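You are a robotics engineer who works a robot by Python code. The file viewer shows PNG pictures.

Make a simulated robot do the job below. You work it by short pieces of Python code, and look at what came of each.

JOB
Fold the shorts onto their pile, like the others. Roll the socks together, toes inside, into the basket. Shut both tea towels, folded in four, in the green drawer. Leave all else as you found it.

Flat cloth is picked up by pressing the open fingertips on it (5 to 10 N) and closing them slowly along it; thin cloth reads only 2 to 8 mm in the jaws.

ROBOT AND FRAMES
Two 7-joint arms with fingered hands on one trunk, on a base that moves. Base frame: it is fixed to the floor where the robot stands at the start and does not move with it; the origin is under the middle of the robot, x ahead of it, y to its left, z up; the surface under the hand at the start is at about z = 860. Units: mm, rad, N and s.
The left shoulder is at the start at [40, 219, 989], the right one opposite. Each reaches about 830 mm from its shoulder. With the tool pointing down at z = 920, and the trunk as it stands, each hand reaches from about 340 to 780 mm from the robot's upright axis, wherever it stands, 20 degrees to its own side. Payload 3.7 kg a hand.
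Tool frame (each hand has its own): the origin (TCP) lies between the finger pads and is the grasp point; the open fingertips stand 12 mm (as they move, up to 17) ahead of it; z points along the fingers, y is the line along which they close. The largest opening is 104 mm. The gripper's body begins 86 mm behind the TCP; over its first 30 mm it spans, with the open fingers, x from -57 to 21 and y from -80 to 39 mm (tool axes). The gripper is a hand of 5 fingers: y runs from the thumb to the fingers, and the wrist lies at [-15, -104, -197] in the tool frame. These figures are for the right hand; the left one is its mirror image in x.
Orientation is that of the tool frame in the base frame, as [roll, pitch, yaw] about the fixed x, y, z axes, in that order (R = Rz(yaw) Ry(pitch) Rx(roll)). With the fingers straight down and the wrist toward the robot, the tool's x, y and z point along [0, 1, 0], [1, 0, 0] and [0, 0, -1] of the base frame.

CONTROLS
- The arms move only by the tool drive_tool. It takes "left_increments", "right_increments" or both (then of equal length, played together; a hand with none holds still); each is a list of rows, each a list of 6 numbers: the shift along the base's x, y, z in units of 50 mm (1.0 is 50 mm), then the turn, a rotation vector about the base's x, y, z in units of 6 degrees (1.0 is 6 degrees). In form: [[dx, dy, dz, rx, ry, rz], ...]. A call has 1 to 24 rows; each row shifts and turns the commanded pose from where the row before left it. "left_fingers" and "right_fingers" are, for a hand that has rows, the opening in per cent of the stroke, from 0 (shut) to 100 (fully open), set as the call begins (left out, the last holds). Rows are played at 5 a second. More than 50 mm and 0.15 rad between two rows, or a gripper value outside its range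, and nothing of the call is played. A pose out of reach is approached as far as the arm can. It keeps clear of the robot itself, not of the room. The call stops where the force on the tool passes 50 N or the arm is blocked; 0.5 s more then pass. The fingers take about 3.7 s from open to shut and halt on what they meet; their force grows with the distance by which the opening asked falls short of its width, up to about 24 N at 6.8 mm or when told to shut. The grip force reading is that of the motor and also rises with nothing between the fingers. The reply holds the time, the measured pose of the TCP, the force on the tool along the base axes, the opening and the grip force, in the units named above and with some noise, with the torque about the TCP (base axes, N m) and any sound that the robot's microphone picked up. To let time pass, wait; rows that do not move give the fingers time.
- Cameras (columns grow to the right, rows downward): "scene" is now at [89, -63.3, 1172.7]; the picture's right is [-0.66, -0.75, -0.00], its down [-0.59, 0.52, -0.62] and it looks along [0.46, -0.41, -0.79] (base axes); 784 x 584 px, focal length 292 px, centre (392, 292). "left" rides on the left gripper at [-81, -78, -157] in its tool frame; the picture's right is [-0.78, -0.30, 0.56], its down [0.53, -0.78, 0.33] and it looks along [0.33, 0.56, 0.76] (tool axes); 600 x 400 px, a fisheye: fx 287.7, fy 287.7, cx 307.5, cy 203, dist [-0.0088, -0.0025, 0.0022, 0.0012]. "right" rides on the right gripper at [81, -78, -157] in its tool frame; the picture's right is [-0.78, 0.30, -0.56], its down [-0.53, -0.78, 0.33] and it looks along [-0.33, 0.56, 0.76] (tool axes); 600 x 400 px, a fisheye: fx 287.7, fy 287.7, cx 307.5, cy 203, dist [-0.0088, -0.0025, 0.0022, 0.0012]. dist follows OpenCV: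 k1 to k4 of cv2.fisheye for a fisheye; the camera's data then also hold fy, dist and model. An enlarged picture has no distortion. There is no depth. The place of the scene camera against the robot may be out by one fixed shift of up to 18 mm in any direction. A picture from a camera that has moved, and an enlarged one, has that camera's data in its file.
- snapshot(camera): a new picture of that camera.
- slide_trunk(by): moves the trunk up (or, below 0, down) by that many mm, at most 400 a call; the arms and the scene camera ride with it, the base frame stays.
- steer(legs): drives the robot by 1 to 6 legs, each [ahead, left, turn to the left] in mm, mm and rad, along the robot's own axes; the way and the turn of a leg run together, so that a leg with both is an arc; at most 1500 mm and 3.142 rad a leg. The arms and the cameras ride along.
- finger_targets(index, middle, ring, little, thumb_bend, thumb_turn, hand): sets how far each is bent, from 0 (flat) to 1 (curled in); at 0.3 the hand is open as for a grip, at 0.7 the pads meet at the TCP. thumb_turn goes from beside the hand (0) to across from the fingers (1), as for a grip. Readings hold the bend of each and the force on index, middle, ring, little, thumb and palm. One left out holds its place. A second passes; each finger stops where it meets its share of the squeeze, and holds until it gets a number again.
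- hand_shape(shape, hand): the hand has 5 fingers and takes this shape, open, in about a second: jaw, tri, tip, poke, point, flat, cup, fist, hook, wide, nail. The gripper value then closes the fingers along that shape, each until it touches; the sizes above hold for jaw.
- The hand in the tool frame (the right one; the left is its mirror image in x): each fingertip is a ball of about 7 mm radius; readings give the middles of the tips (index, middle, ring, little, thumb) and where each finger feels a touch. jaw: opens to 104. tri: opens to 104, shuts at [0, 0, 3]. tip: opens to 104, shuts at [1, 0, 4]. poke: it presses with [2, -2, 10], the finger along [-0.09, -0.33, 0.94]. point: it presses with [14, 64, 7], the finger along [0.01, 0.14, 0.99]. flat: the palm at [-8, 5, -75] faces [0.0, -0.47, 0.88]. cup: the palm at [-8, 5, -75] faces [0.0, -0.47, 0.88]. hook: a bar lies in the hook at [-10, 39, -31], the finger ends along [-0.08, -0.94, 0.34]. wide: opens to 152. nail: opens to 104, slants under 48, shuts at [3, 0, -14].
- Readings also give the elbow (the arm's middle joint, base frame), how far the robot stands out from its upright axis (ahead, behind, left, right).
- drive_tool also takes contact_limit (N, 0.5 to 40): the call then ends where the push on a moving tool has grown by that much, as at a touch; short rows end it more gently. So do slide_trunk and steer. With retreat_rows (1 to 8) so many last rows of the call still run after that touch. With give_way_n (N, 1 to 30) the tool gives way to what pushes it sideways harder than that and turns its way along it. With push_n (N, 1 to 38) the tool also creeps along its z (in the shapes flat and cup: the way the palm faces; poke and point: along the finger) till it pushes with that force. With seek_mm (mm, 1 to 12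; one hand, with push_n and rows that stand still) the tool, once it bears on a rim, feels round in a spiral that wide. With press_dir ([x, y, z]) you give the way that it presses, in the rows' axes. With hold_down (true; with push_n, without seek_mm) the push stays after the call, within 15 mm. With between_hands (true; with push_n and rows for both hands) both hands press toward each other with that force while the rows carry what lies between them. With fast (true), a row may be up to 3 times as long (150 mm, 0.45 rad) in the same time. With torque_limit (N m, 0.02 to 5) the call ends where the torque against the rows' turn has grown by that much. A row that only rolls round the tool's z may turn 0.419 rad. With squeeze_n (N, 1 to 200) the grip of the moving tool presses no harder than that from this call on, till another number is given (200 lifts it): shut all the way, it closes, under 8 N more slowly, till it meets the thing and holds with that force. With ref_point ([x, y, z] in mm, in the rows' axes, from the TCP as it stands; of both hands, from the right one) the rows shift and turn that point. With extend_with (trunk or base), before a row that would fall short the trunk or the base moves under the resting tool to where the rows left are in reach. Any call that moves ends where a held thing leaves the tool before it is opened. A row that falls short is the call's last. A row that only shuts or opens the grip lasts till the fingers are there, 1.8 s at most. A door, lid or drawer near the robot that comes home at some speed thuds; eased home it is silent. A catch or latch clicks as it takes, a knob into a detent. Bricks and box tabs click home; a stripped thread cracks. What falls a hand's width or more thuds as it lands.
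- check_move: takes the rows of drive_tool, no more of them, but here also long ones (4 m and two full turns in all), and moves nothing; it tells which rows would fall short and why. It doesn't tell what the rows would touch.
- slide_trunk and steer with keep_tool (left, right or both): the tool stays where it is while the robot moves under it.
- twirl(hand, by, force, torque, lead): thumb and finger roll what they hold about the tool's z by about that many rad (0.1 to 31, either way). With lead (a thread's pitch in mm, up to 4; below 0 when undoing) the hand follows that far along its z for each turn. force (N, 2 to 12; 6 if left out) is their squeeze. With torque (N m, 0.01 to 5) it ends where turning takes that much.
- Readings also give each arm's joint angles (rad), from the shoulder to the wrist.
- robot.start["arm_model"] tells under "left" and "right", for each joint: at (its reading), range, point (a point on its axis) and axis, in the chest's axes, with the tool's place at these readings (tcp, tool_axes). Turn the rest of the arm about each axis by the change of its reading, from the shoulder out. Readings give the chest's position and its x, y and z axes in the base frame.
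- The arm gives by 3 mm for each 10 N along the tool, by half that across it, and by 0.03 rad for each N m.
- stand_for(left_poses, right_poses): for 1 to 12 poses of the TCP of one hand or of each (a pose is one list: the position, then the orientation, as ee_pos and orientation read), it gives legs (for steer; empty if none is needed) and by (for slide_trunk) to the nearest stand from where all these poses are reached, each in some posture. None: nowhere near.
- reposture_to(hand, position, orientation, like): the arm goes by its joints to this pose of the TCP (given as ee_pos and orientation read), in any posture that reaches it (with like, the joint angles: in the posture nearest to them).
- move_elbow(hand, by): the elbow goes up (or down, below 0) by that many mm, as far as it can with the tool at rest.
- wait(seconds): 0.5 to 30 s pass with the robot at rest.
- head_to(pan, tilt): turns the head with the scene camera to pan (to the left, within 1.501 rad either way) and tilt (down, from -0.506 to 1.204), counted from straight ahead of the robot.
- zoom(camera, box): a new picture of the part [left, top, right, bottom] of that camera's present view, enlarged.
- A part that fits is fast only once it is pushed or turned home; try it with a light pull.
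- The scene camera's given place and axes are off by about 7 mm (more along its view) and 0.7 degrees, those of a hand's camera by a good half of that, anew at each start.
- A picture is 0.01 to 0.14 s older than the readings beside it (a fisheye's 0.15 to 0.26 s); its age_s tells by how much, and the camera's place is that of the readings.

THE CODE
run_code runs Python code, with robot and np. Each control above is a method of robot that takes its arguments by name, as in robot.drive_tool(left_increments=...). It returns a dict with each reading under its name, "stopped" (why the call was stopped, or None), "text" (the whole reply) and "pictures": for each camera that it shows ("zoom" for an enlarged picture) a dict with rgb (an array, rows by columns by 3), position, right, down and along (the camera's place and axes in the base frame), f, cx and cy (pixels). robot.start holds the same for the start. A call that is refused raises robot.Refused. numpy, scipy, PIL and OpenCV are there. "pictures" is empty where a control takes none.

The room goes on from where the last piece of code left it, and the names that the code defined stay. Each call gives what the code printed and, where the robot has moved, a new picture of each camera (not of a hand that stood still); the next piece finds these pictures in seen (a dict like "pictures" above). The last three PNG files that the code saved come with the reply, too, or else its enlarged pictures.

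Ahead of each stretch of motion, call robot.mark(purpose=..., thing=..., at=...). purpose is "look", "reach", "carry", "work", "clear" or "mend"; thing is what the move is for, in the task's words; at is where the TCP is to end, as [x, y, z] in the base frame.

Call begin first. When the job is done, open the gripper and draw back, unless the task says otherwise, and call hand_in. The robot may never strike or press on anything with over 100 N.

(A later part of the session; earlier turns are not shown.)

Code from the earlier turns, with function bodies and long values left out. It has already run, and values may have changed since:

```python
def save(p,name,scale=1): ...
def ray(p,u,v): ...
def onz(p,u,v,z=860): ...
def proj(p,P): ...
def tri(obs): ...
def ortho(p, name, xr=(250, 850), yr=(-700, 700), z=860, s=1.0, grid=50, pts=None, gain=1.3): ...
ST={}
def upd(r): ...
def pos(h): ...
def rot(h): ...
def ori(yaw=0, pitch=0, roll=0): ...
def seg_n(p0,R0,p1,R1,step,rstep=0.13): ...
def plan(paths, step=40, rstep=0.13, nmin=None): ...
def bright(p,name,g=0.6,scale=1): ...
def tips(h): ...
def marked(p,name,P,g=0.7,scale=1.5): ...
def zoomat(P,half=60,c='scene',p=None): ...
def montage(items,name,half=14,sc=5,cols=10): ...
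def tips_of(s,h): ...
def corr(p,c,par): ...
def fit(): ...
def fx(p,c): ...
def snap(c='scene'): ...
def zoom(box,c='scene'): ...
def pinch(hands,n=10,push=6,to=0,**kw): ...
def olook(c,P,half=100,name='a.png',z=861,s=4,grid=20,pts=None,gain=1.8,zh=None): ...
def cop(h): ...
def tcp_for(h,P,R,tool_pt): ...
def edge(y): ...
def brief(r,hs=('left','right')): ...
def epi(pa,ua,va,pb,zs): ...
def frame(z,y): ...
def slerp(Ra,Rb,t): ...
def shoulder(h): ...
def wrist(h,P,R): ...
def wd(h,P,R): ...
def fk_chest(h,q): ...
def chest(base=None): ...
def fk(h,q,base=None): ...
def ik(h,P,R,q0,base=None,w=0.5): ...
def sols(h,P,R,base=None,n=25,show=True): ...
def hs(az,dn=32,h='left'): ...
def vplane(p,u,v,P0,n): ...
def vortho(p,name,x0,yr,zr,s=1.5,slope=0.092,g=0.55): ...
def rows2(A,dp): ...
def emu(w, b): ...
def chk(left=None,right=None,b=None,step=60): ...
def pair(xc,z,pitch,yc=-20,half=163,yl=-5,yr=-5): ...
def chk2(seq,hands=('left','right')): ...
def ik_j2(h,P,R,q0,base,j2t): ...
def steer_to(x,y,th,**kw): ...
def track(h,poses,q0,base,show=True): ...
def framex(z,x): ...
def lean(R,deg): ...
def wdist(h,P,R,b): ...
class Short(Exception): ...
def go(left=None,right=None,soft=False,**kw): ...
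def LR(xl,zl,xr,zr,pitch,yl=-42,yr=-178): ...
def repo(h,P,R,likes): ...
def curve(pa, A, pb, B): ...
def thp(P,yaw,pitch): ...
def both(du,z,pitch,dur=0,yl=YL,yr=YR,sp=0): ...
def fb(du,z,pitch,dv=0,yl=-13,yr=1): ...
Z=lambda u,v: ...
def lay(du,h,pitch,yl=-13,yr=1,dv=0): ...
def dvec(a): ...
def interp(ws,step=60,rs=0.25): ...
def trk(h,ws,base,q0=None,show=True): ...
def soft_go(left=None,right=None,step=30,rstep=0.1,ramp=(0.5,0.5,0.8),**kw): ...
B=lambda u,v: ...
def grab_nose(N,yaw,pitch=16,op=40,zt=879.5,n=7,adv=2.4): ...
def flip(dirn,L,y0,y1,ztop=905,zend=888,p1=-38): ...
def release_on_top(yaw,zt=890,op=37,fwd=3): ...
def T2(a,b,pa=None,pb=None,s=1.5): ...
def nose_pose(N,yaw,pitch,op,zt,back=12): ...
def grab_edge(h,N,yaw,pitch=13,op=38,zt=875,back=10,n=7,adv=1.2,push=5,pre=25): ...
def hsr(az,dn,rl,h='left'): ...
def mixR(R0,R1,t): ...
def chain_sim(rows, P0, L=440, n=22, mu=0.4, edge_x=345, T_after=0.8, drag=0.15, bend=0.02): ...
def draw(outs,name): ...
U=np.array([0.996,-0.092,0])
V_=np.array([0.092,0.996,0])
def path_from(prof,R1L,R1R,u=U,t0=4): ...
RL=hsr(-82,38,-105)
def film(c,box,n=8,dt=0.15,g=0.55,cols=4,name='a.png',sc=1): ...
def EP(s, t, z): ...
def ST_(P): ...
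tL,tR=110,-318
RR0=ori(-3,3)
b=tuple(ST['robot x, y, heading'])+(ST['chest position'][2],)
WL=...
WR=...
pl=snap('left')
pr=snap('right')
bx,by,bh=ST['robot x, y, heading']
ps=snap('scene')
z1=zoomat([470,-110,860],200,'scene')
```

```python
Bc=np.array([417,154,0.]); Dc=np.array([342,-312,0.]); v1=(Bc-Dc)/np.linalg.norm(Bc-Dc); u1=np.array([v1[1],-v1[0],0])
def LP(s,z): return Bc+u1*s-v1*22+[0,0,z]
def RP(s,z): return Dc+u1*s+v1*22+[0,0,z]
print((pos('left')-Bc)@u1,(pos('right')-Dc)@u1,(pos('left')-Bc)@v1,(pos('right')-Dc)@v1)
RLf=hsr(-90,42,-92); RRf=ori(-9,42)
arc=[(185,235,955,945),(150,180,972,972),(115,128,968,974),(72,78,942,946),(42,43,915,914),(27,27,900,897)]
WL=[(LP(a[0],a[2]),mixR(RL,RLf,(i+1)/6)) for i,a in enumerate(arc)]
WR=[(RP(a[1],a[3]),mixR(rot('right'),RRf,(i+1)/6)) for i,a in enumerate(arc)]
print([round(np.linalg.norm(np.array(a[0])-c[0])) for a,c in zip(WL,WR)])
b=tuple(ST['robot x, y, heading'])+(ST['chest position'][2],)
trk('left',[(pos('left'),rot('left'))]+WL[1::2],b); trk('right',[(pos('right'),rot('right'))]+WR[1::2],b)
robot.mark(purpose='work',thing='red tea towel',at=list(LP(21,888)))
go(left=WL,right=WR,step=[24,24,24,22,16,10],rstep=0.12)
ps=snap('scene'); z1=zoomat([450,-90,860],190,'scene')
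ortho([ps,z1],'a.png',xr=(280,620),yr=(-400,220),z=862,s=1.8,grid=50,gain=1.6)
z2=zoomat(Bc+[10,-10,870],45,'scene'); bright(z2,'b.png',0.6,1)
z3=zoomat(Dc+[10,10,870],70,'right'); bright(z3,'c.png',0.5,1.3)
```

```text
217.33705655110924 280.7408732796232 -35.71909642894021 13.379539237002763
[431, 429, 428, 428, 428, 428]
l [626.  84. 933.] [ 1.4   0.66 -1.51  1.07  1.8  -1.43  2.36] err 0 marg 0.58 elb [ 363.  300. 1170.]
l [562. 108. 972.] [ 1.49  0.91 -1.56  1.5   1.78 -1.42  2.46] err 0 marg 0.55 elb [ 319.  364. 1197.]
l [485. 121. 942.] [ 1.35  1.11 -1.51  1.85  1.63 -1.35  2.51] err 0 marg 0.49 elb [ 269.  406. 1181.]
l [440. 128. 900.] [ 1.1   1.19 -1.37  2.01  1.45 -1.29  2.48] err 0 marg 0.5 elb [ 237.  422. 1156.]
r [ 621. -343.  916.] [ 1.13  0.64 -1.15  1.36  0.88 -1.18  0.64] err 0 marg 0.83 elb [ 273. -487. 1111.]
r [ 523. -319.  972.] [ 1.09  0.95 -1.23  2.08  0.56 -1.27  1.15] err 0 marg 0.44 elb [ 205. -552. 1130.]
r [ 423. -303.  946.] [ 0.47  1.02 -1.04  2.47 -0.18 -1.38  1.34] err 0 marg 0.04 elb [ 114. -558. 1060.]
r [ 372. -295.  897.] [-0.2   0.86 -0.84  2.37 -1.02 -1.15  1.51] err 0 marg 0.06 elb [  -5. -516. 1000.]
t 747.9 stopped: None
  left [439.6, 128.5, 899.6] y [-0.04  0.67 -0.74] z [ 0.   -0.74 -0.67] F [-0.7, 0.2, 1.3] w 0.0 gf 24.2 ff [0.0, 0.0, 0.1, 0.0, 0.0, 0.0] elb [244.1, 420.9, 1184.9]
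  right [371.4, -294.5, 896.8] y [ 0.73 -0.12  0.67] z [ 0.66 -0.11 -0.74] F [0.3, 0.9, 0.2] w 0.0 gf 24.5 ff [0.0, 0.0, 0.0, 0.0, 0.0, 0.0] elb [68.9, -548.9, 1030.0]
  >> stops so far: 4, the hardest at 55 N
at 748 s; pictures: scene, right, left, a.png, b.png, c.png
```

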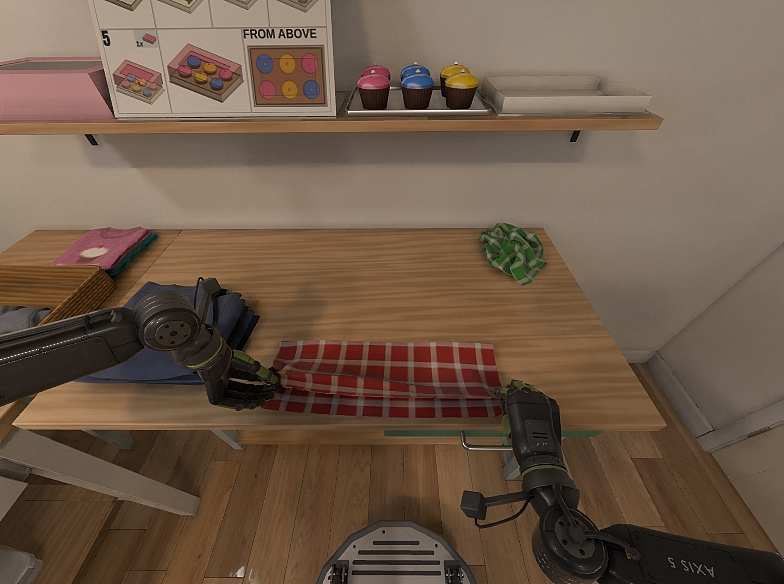

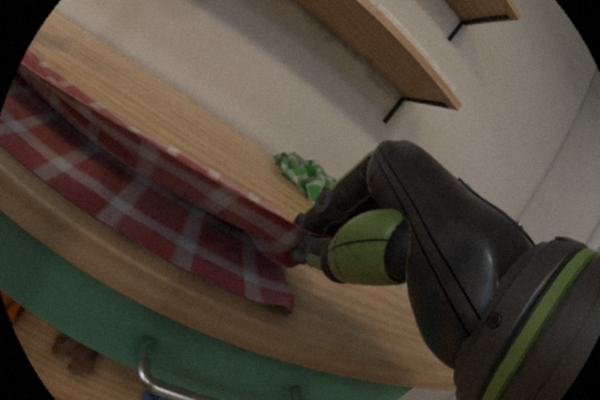

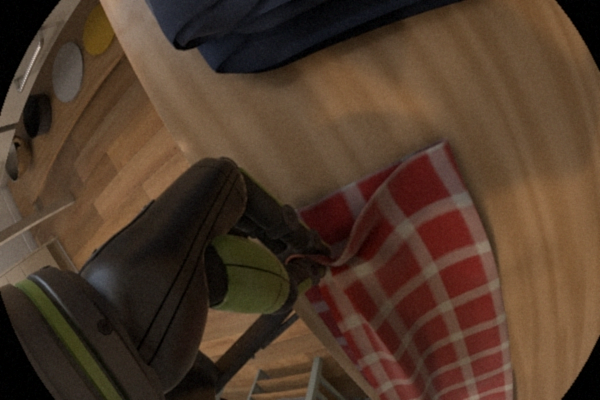

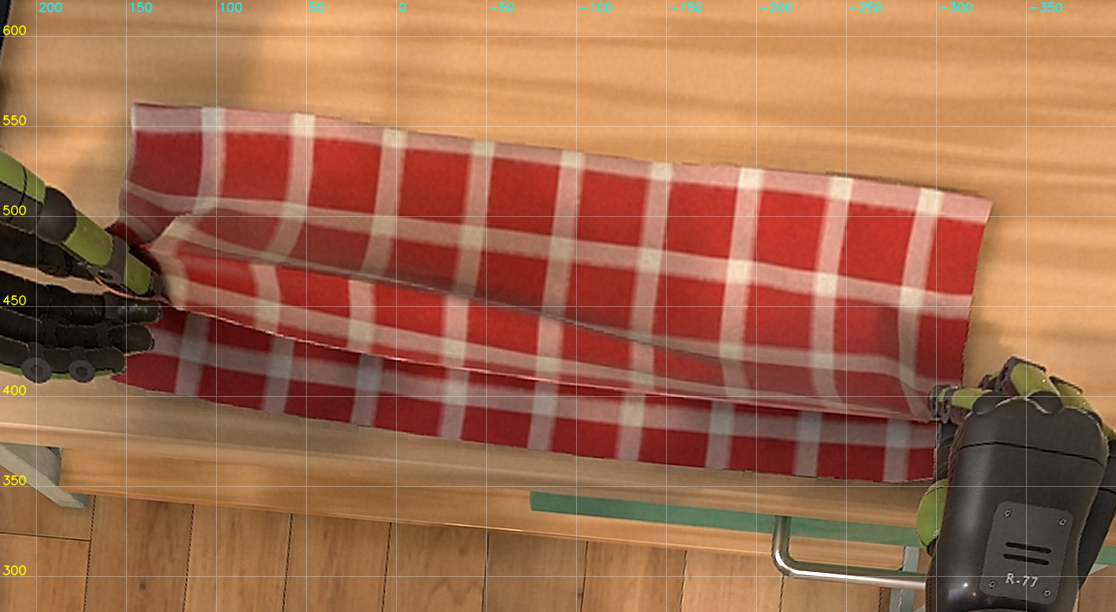

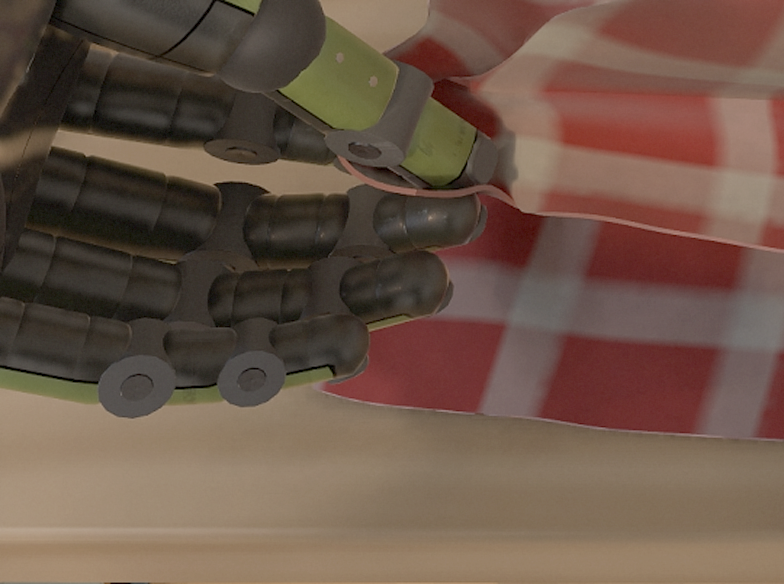

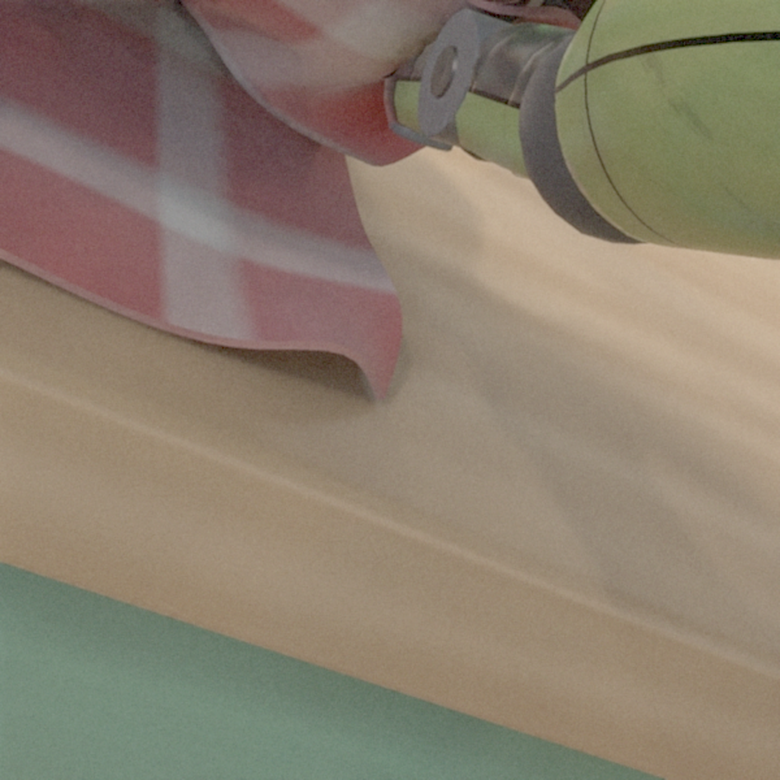

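```python
Bc=np.array([408,158,0.]); Dc=np.array([351,-312,0.]); v1=(Bc-Dc)/np.linalg.norm(Bc-Dc); u1=np.array([v1[1],-v1[0],0])
print((pos('left')-Bc)@u1,(pos('right')-Dc)@u1,(pos('left')-Bc)@v1,(pos('right')-Dc)@v1)
RLf=hsr(-92,48,-92); RRf=ori(-7,45)
go(left=(LP(16,888)+v1*-1,RLf),right=(RP(16,884),RRf),nmin=4,quiet=True)
print(pos('left'),pos('right'),ST['left_ft_force'],ST['right_ft_force'],tips('left')[:,2].round(),tips('right')[:,2].round())
ps=snap('scene'); z1=zoomat([450,-90,860],190,'scene')
ortho([ps,z1],'a.png',xr=(280,620),yr=(-400,220),z=862,s=1.8,grid=50,gain=1.6)
```

```text
34.92178199666011 18.144710330075792 -25.48095646120349 19.828754046526477
[420.9 133.2 888.5] [ 369.1 -291.6  884.6] [-0.5, 0.3, 0.9] [0.3, 0.5, 0.5] [882. 886. 888. 897. 889.] [885. 883. 884. 895. 882.]
at 750 s; pictures: scene, right, left, a.png
```

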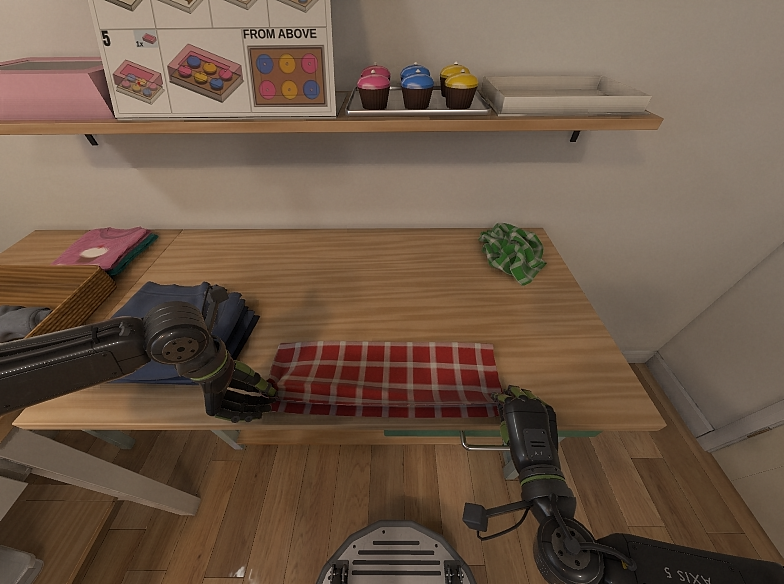

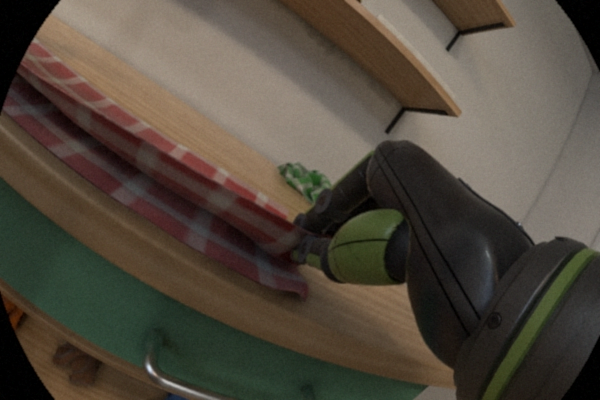

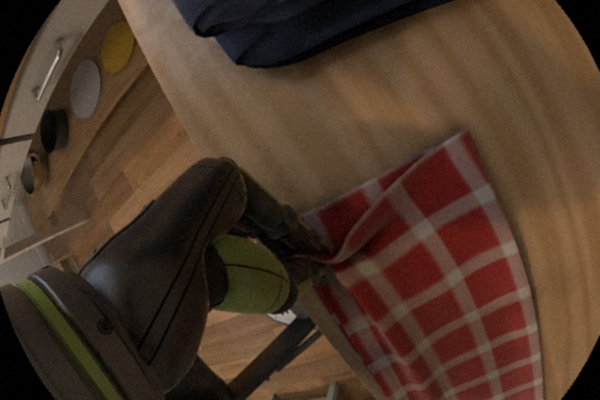

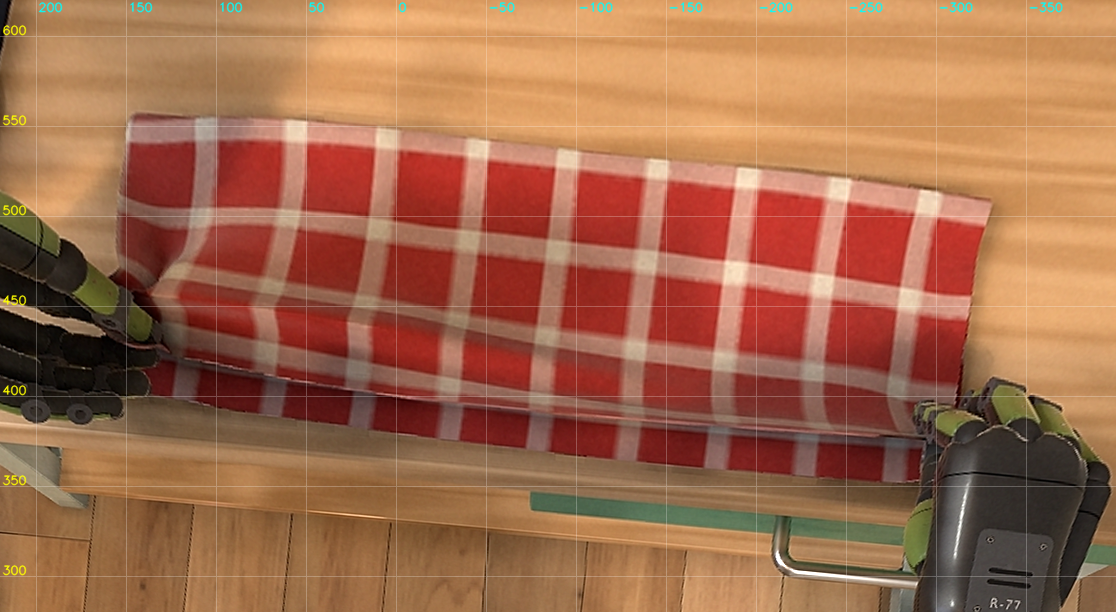

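```python
robot.mark(purpose='clear',thing='red tea towel',at=list(LP(16,930)+v1*45))
L0,R0=pos('left').copy(),pos('right').copy()
go(left=[(L0+[0,0,2],RLf),(L0+v1*22+[0,0,4],RLf),(L0+v1*45+[0,0,35],RLf)],right=[(R0+[0,0,1],RRf),(R0-u1*18-v1*18+[0,0,0],RRf),(R0-u1*22-v1*45+[0,0,40],ori(0,32))],nmin=[4,3,3],lf=26,rf=26,quiet=True)
ps=snap('scene'); z1=zoomat([450,-90,860],190,'scene')
ortho([ps,z1],'a.png',xr=(280,620),yr=(-400,220),z=862,s=1.8,grid=50,gain=1.6)
```

```text
Traceback (most recent call last):
  File "code263", line 4, in <module>
    go(left=[(L0+[0,0,2],RLf),(L0+v1*22+[0,0,4],RLf),(L0+v1*45+[0,0,35],RLf)],right=[(R0+[0,0,1],RRf),(R0-u1*18-v1*18+[0,0,0],RRf),(R0-u1*22-v1*45+[0,0,40],ori(0,32))],nmin=[4,3,3],lf=26,rf=26,quiet=True)
    ~~^^^^^^^^^^^^^^^^^^^^^^^^^^^^^^^^^^^^^^^^^^^^^^^^^^^^^^^^^^^^^^^^^^^^^^^^^^^^^^^^^^^^^^^^^^^^^^^^^^^^^^^^^^^^^^^^^^^^^^^^^^^^^^^^^^^^^^^^^^^^^^^^^^^^^^^^^^^^^^^^^^^^^^^^^^^^^^^^^^^^^^^^^^^^^^^^^^^^^^
  File "code82", line 11, in go
    raise Short('not moved: '+' | '.join(l for l in c['text'].split('\n') if 'fingertips' not in l))
Short: not moved: right hand would fall short: row 10 (row 10: joint 4 at its end (1 is at the shoulder); short by 15.0 mm and 0.07 rad; the last pose is in reach with the trunk moved by -400.0 mm; with extend_with the robot looks for a place from which the rows are in reach)
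at 750 s; pictures: scene
```

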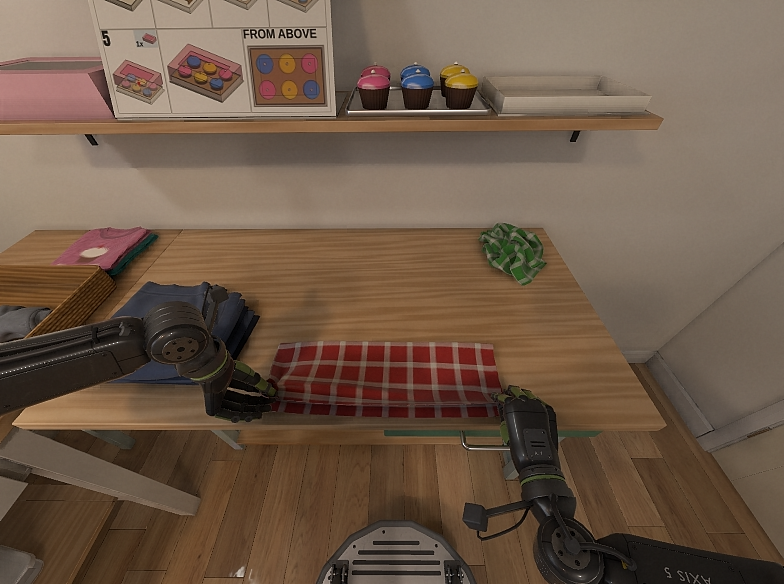

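```python
go(left=[(L0+[0,0,2],RLf),(L0+v1*22+[0,0,4],RLf),(L0+v1*45+[0,0,35],RLf)],right=[(R0+[0,0,1],RRf),(R0-u1*6-v1*28+[0,0,0],ori(0,45)),(R0+u1*5-v1*65+[0,0,28],ori(22,42))],nmin=[4,3,3],lf=26,rf=26,quiet=True)
ps=snap('scene'); z1=zoomat([450,-90,860],190,'scene')
ortho([ps,z1],'a.png',xr=(280,620),yr=(-400,220),z=862,s=1.8,grid=50,gain=1.6)
```

```text
at 753 s; pictures: scene, right, left, a.png
```

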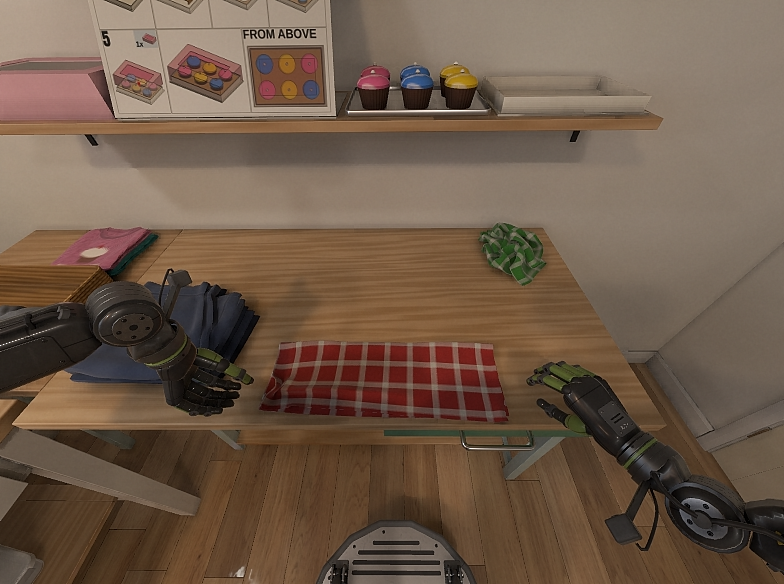

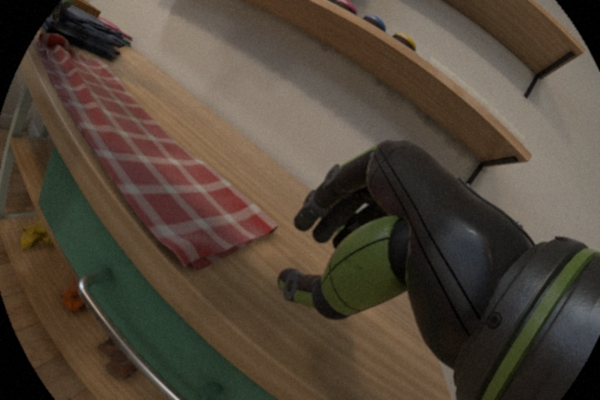

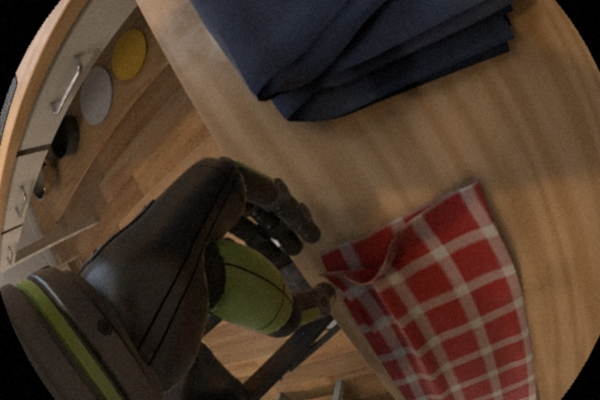

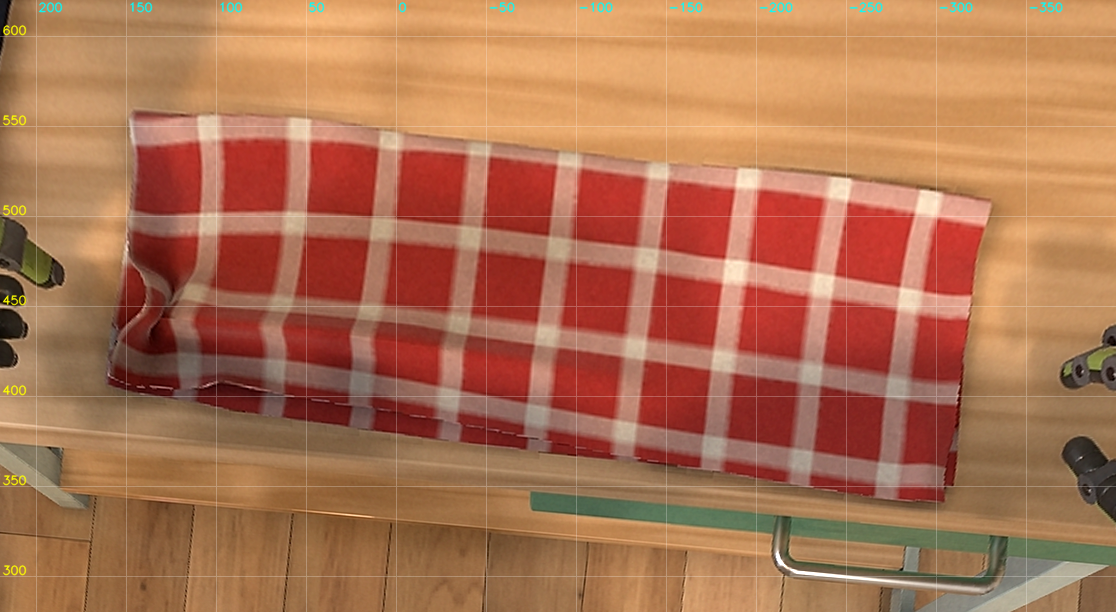

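```python
ps=snap('scene')
print('table corners',onz(ps,666,427,858).round(),onz(ps,543,228,858).round(),onz(ps,12,426,858).round())
print('floor/wall right',[onz(ps,u,v,0).round() for u,v in [(655,358),(700,405),(730,440),(783,490)]])
zg=zoomat([830,-500,880],52,'scene'); bright(zg,'b.png',0.65,1.5)
ortho([ps,zg],'c.png',xr=(660,1000),yr=(-660,-340),z=865,s=3,grid=20,gain=1.6)
ortho(ps,'a.png',xr=(280,1000),yr=(-680,400),z=860,s=1.1,grid=50,gain=1.6)
```

```text
table corners [ 306. -587.  858.] [ 943. -650.  858.] [419. 616. 858.]
floor/wall right [array([  881., -1575.,     0.]), array([  616., -1607.,     0.]), array([  456., -1610.,     0.]), array([  263., -1655.,     0.])]
at 753 s; pictures: b.png, c.png, a.png
```

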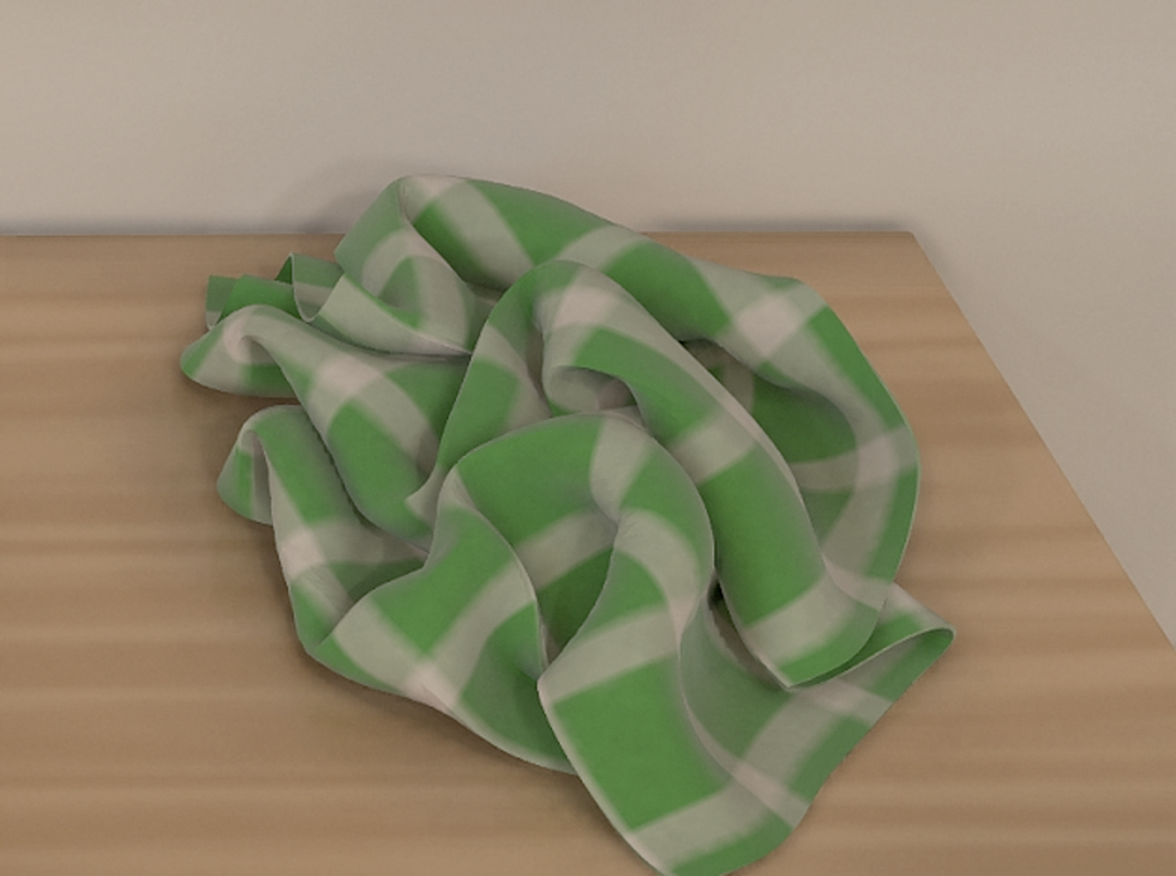

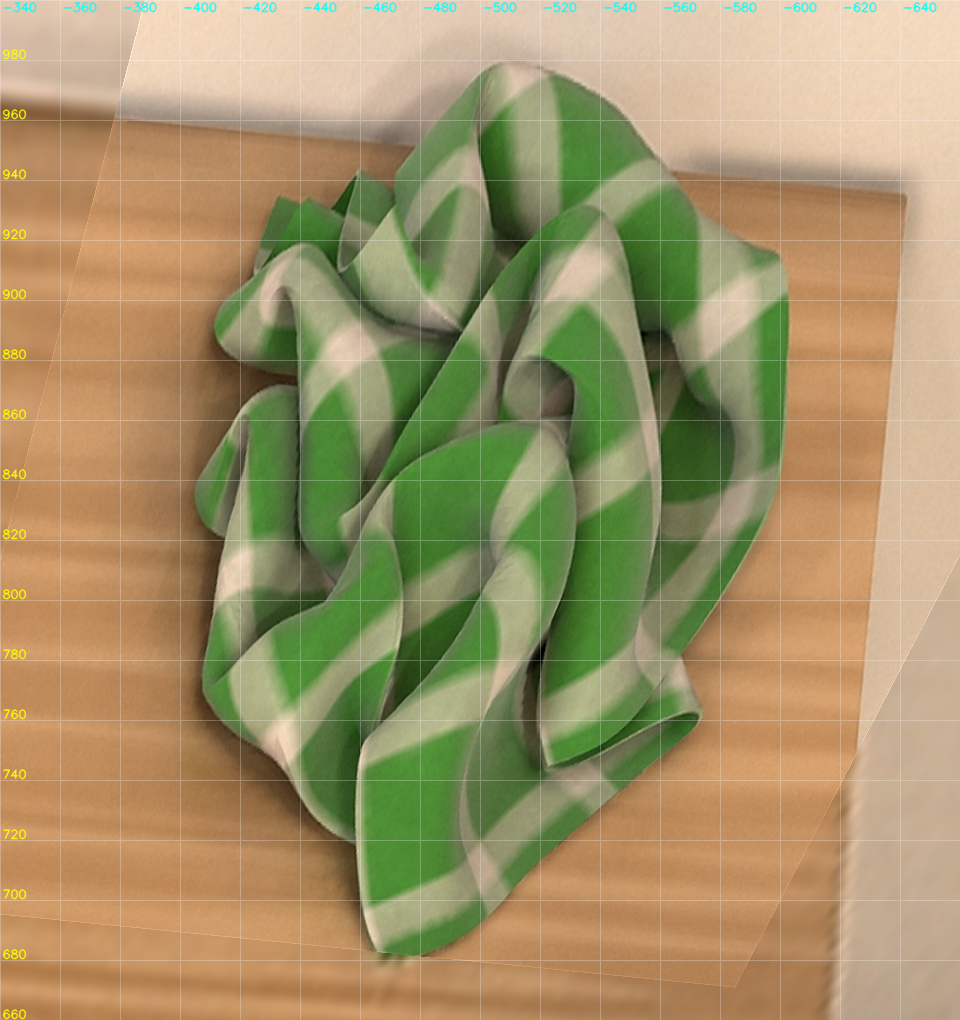

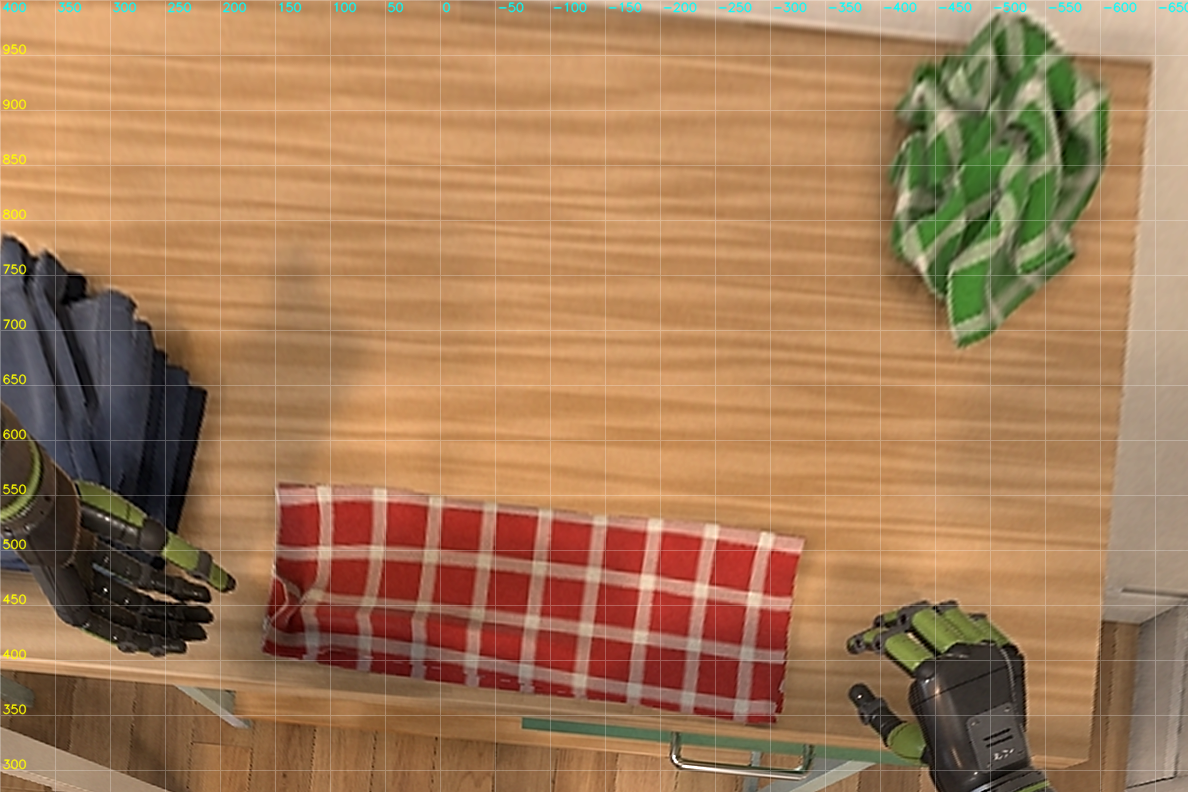

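```python
b=tuple(ST['robot x, y, heading'])+(ST['chest position'][2],)
Mn=np.array([378,-71.5,0]); Mf=np.array([534,-89.5,0]); um=(Mf-Mn)/np.linalg.norm(Mf-Mn); vm=np.array([-um[1],um[0],0]); azm=np.degrees(np.arctan2(um[1],um[0])); print(azm)
PN=Mn+um*20; PF=Mf-um*24
RLp=ori(azm-90,0); RRp=ori(azm+90,0)
WL=[((460,140,985),hsr(-75,48,-25)),((495,30,985),hsr(-85,66,45)),(PF+[0,0,925],RLp)]
WR=[((385,-290,950),ori(45,28)),((392,-170,950),ori(70,12)),(PN+[0,0,925],RRp)]
LL=[(PF+[0,0,875],RLp),(PF+[0,0,1100],RLp),(PF+vm*230+[0,0,885],ori(azm-90,25))]
RRr=[(PN+[0,0,875],RRp),(PN+[0,0,1100],RRp),(PN+vm*230+[0,0,885],ori(azm+90,-18))]
trk('left',[(pos('left'),rot('left'))]+WL+LL,b); trk('right',[(pos('right'),rot('right'))]+WR+RRr,b)
chk(left=WL+LL,right=WR+RRr)
```

```text
-6.581944655178012
l [427. 178. 923.] [ 1.26  1.31 -1.47  2.06  1.48 -1.38  2.4 ] err 0 marg 0.45 elb [ 213.  438. 1185.]
l [460 140 985] [ 0.71  1.45 -0.94  2.38  0.82 -0.98  2.1 ] err 0 marg 0.13 elb [ 161.  455. 1181.]
l [495  30 985] [ 0.77  1.09 -0.91  2.09  1.23 -0.69  0.37] err 0 marg 0.15 elb [ 234.  408. 1108.]
l [510. -87. 925.] [ 1.13  0.48 -1.21  1.48  1.59 -1.18 -0.74] err 0 marg 0.53 elb [ 365.  252. 1098.]
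l [510. -87. 875.] [ 1.05  0.46 -1.22  1.42  1.55 -1.12 -0.82] err 0 marg 0.86 elb [ 355.  246. 1074.]
l [ 510.  -87. 1100.] [ 1.53  0.49 -1.24  1.49  1.86 -1.34 -0.59] err 0 marg 0.67 elb [ 388.  252. 1209.]
l [537. 142. 885.] [ 0.75  0.76 -0.67  1.05  2.04 -1.52 -1.62] err 0 marg 0.49 elb [ 281.  340. 1051.]
r [ 367. -357.  912.] [ 0.18  1.53 -1.17  2.22 -1.5  -0.68  2.52] err 0 marg 0.29 elb [  31. -605. 1188.]
r [ 385 -290  950] [ 0.03  1.39 -0.5   2.27 -1.66  0.22  2.76] err 0 marg 0.24 elb [  38. -600. 1152.]
r [ 392 -170  950] [ 0.44  0.62 -0.5   2.16 -1.91  1.32  2.73] err 0 marg 0.25 elb [ 158. -476.  984.]
r [398. -74. 925.] [ 0.8   0.38 -0.97  1.93 -1.98  1.38  2.8 ] err 0 marg 0.2 elb [ 260. -413. 1015.]
r [398. -74. 875.] [ 0.7   0.38 -0.98  1.86 -2.05  1.3   2.7 ] err 0 marg 0.3 elb [ 238. -411.  993.]
r [ 398.  -74. 1100.] [ 1.03  0.13 -0.62  1.94 -1.84  1.86  3.  ] err 0 marg 0.0 elb [ 323. -345. 1068.]
r [424. 155. 885.] [ 1.26 -0.4  -1.57  0.97 -1.82  1.15  2.96] err 13 marg 0.0 elb [ 330. -173. 1129.]
None right hand would fall short: row 6 (row 6: joint 2, 7 at its end (1 is at the shoulder); short by 12.0 mm and 0.017 rad; no clear posture reaches the last pose from here; it does with the base 71.0 mm
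at 753 s; pictures: scene
```

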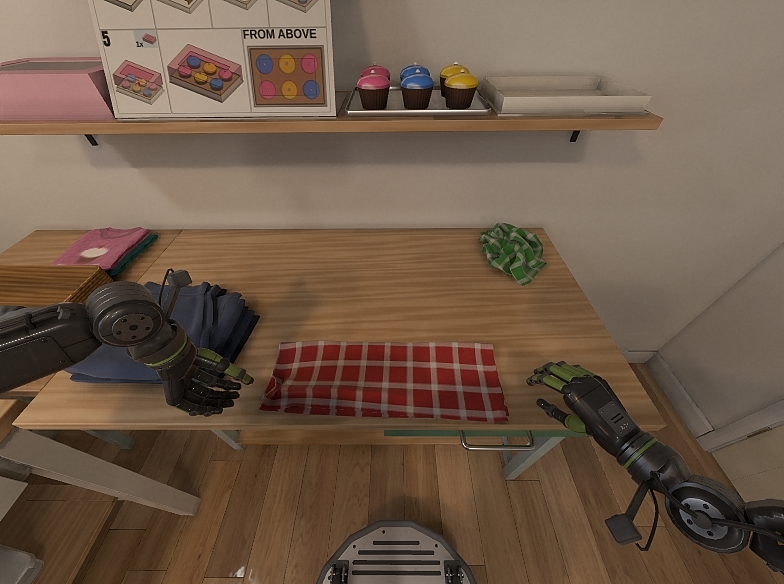

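```python
WR=[((420,-320,950),ori(18,12)),((420,-200,950),ori(48,0)),(PN+[0,0,925],RRp)]
for b_ in [b,(20,-10,-0.093,b[3])]:
    off=np.array([b_[0]-b[0],b_[1]-b[1],0])
    print(b_)
    trk('right',[(pos('right')+off,rot('right'))]+WR+RRr,b_)
    trk('left',[(pos('left')+off,rot('left'))]+WL[1:]+LL,b_)
chk(left=WL+LL,right=WR+RRr)
```

```text
(27.8, -69.7, -0.093, 1214.8)
r [ 367. -357.  912.] [ 0.18  1.53 -1.17  2.22 -1.5  -0.68  2.52] err 0 marg 0.29 elb [  31. -605. 1188.]
r [ 420 -320  950] [ 0.7   1.3  -1.01  2.35  0.62 -0.84  0.83] err 0 marg 0.14 elb [  93. -596. 1145.]
r [ 420 -200  950] [ 1.04  0.88 -1.2   2.17  1.09 -1.08  0.3 ] err 0 marg 0.2 elb [ 214. -540. 1114.]
r [398. -74. 925.] [ 1.1   0.51 -1.34  1.93  1.33 -1.07 -0.23] err 0 marg 0.4 elb [ 292. -450. 1092.]
r [398. -74. 875.] [ 0.98  0.49 -1.34  1.86  1.25 -1.02 -0.31] err 0 marg 0.65 elb [ 277. -445. 1061.]
r [ 398.  -74. 1100.] [ 1.55  0.5  -1.28  1.94  1.73 -1.2  -0.1 ] err 0 marg 0.54 elb [ 321. -450. 1217.]
r [424. 155. 885.] [ 1.26 -0.4  -1.57  0.97  1.32 -1.15 -0.18] err 13 marg 0.0 elb [ 330. -173. 1129.]
l [427. 178. 923.] [ 1.26  1.31 -1.47  2.06  1.48 -1.38  2.4 ] err 0 marg 0.45 elb [ 213.  438. 1185.]
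l [495  30 985] [ 0.84  1.11 -0.99  2.09  1.23 -0.66  0.39] err 0 marg 0.27 elb [ 236.  411. 1118.]
l [510. -87. 925.] [ 1.13  0.48 -1.21  1.48  1.59 -1.18 -0.74] err 0 marg 0.53 elb [ 365.  252. 1099.]
l [510. -87. 875.] [ 1.05  0.46 -1.22  1.42  1.55 -1.12 -0.82] err 0 marg 0.86 elb [ 355.  246. 1074.]
l [ 510.  -87. 1100.] [ 1.53  0.49 -1.24  1.49  1.86 -1.34 -0.59] err 0 marg 0.67 elb [ 388.  252. 1209.]
l [537. 142. 885.] [ 0.75  0.76 -0.67  1.05  2.04 -1.52 -1.62] err 0 marg 0.49 elb [ 281.  340. 1051.]
(20, -10, -0.093, 1214.8)
r [ 359. -297.  912.] [ 0.18  1.53 -1.17  2.22 -1.5  -0.68  2.52] err 0 marg 0.29 elb [  23. -546. 1188.]
r [ 420 -320  950] [ 0.6   1.44 -0.91  2.23  0.82 -0.63  0.64] err 0 marg 0.22 elb [  53. -545. 1176.]
r [ 420 -200  950] [ 0.95  1.03 -1.07  2.12  1.24 -1.04  0.08] err 0 marg 0.3 elb [ 166. -505. 1120.]
r [398. -74. 925.] [ 1.06  0.67 -1.26  1.95  1.43 -1.09 -0.4 ] err 0 marg 0.43 elb [ 253. -431. 1095.]
r [398. -74. 875.] [ 0.95  0.65 -1.27  1.88  1.36 -1.03 -0.47] err 0 marg 0.63 elb [ 241. -425. 1068.]
r [ 398.  -74. 1100.] [ 1.52  0.66 -1.23  1.96  1.81 -1.24 -0.25] err 0 marg 0.52 elb [ 283. -434. 1210.]
r [424. 155. 885.] [ 1.26 -0.24 -1.55  1.14  1.31 -1.2  -0.18] err 0 marg 0.16 elb [ 336. -161. 1123.]
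l [419. 238. 923.] [ 1.26  1.31 -1.47  2.06  1.48 -1.38  2.4 ] err 0 marg 0.45 elb [ 205.  498. 1185.]
l [495  30 985] [ 0.93  0.93 -1.08  2.06  1.02 -0.74  0.59] err 0 marg 0.28 elb [ 271.  433. 1100.]
l [510. -87. 925.] [ 1.17  0.31 -1.24  1.34  1.56 -1.16 -0.71] err 0 marg 0.57 elb [ 373.  258. 1102.]
l [510. -87. 875.] [ 1.09  0.29 -1.25  1.27  1.52 -1.1  -0.79] err 0 marg 0.69 elb [ 363.  252. 1077.]
l [ 510.  -87. 1100.] [ 1.54  0.31 -1.25  1.35  1.82 -1.32 -0.57] err 0 marg 0.69 elb [ 394.  257. 1213.]
l [537. 142. 885.] [ 0.76  0.67 -0.68  1.11  1.98 -1.44 -1.53] err 0 marg 0.57 elb [ 285.  375. 1039.]
None right hand would fall short: row 6 (row 6: joint 2 at its end (1 is at the shoulder); short by 12.0 mm and 0.017 rad; no clear posture reaches the last pose from here; it does with the base 71.0 mm ah
at 753 s; pictures: scene
```

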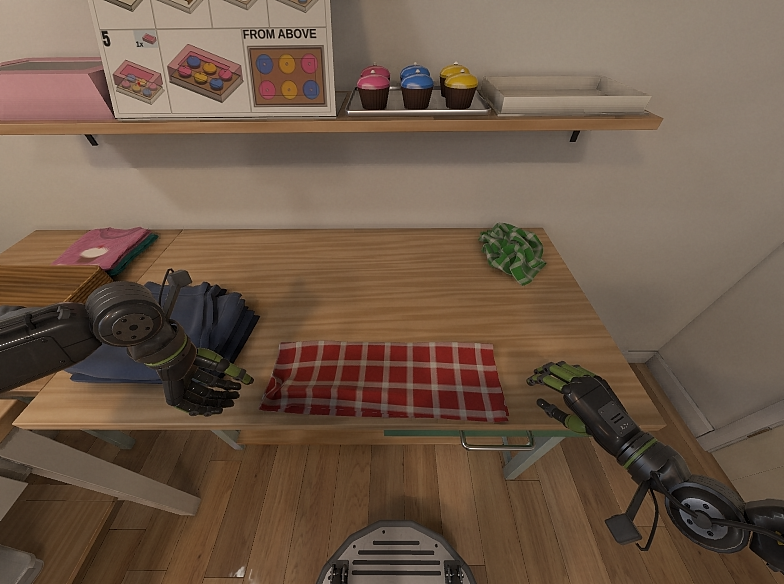

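```python
robot.mark(purpose='reach',thing='red tea towel',at=list(PF+[0,0,872]))
WL=[((465,140,985),hsr(-75,48,-25)),((497,30,980),hsr(-85,66,45)),(PF+[0,0,915],RLp)]
WR=[((420,-320,950),ori(18,12)),((420,-200,950),ori(48,0)),(PN+[0,0,915],RRp)]
LL=[(PF+vm*245+[0,0,1088],RLp),(PF+vm*25+[0,0,885],ori(azm-90,-30))]
RRr=[(PN+vm*245+[0,0,1088],ori(azm+90,8)),(PN+vm*25+[0,0,885],ori(azm+90,30))]
chk(left=WL+LL,right=WR+RRr)
go(left=WL,right=WR,step=30,rstep=0.145,lf=52,rf=52)
print(ST['left_joint angles'],ST['right_joint angles'])
ps=snap('scene'); pl=snap('left'); pr=snap('right')
pts=[(PF+RLp.apply(q)) for q in ([0,-34,0],[-6,34,0],[11,34,0],[28,34,0])]+[(PN+RRp.apply(q)) for q in ([0,-34,0],[6,34,0],[-11,34,0],[-28,34,0])]
ortho(pl,'a.png',xr=(330,600),yr=(-220,60),z=863,s=3,grid=20,gain=2,pts=pts)
ortho(pr,'b.png',xr=(330,600),yr=(-220,60),z=863,s=3,grid=20,gain=2,pts=pts)
```

```text
None every row is in reach
t 759.5 stopped: None
  left [510.2, -87.1, 915.3] y [-0.11 -0.99  0.  ] z [-0.01 -0.   -1.  ] F [0.0, 0.1, -0.3] w 52.6 gf 0.0 ff [0.1, 0.0, 0.0, 0.0, 0.0, 0.1] elb [386.9, 256.1, 1196.1]
  right [397.8, -74.1, 915.8] y [ 0.11  0.99 -0.  ] z [ 0. -0. -1.] F [-0.3, 0.6, 0.6] w 52.6 gf 0.1 ff [0.0, 0.0, 0.0, 0.0, 0.0, 0.0] elb [296.0, -454.0, 1096.0]
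  >> stops so far: 4, the hardest at 55 N
[1.52, 0.506, -1.826, 1.496, 2.046, -0.794, -0.857] [1.127, 0.517, -1.389, 1.939, 1.314, -1.03, -0.209]
at 760 s; pictures: scene, right, left, a.png, b.png
```

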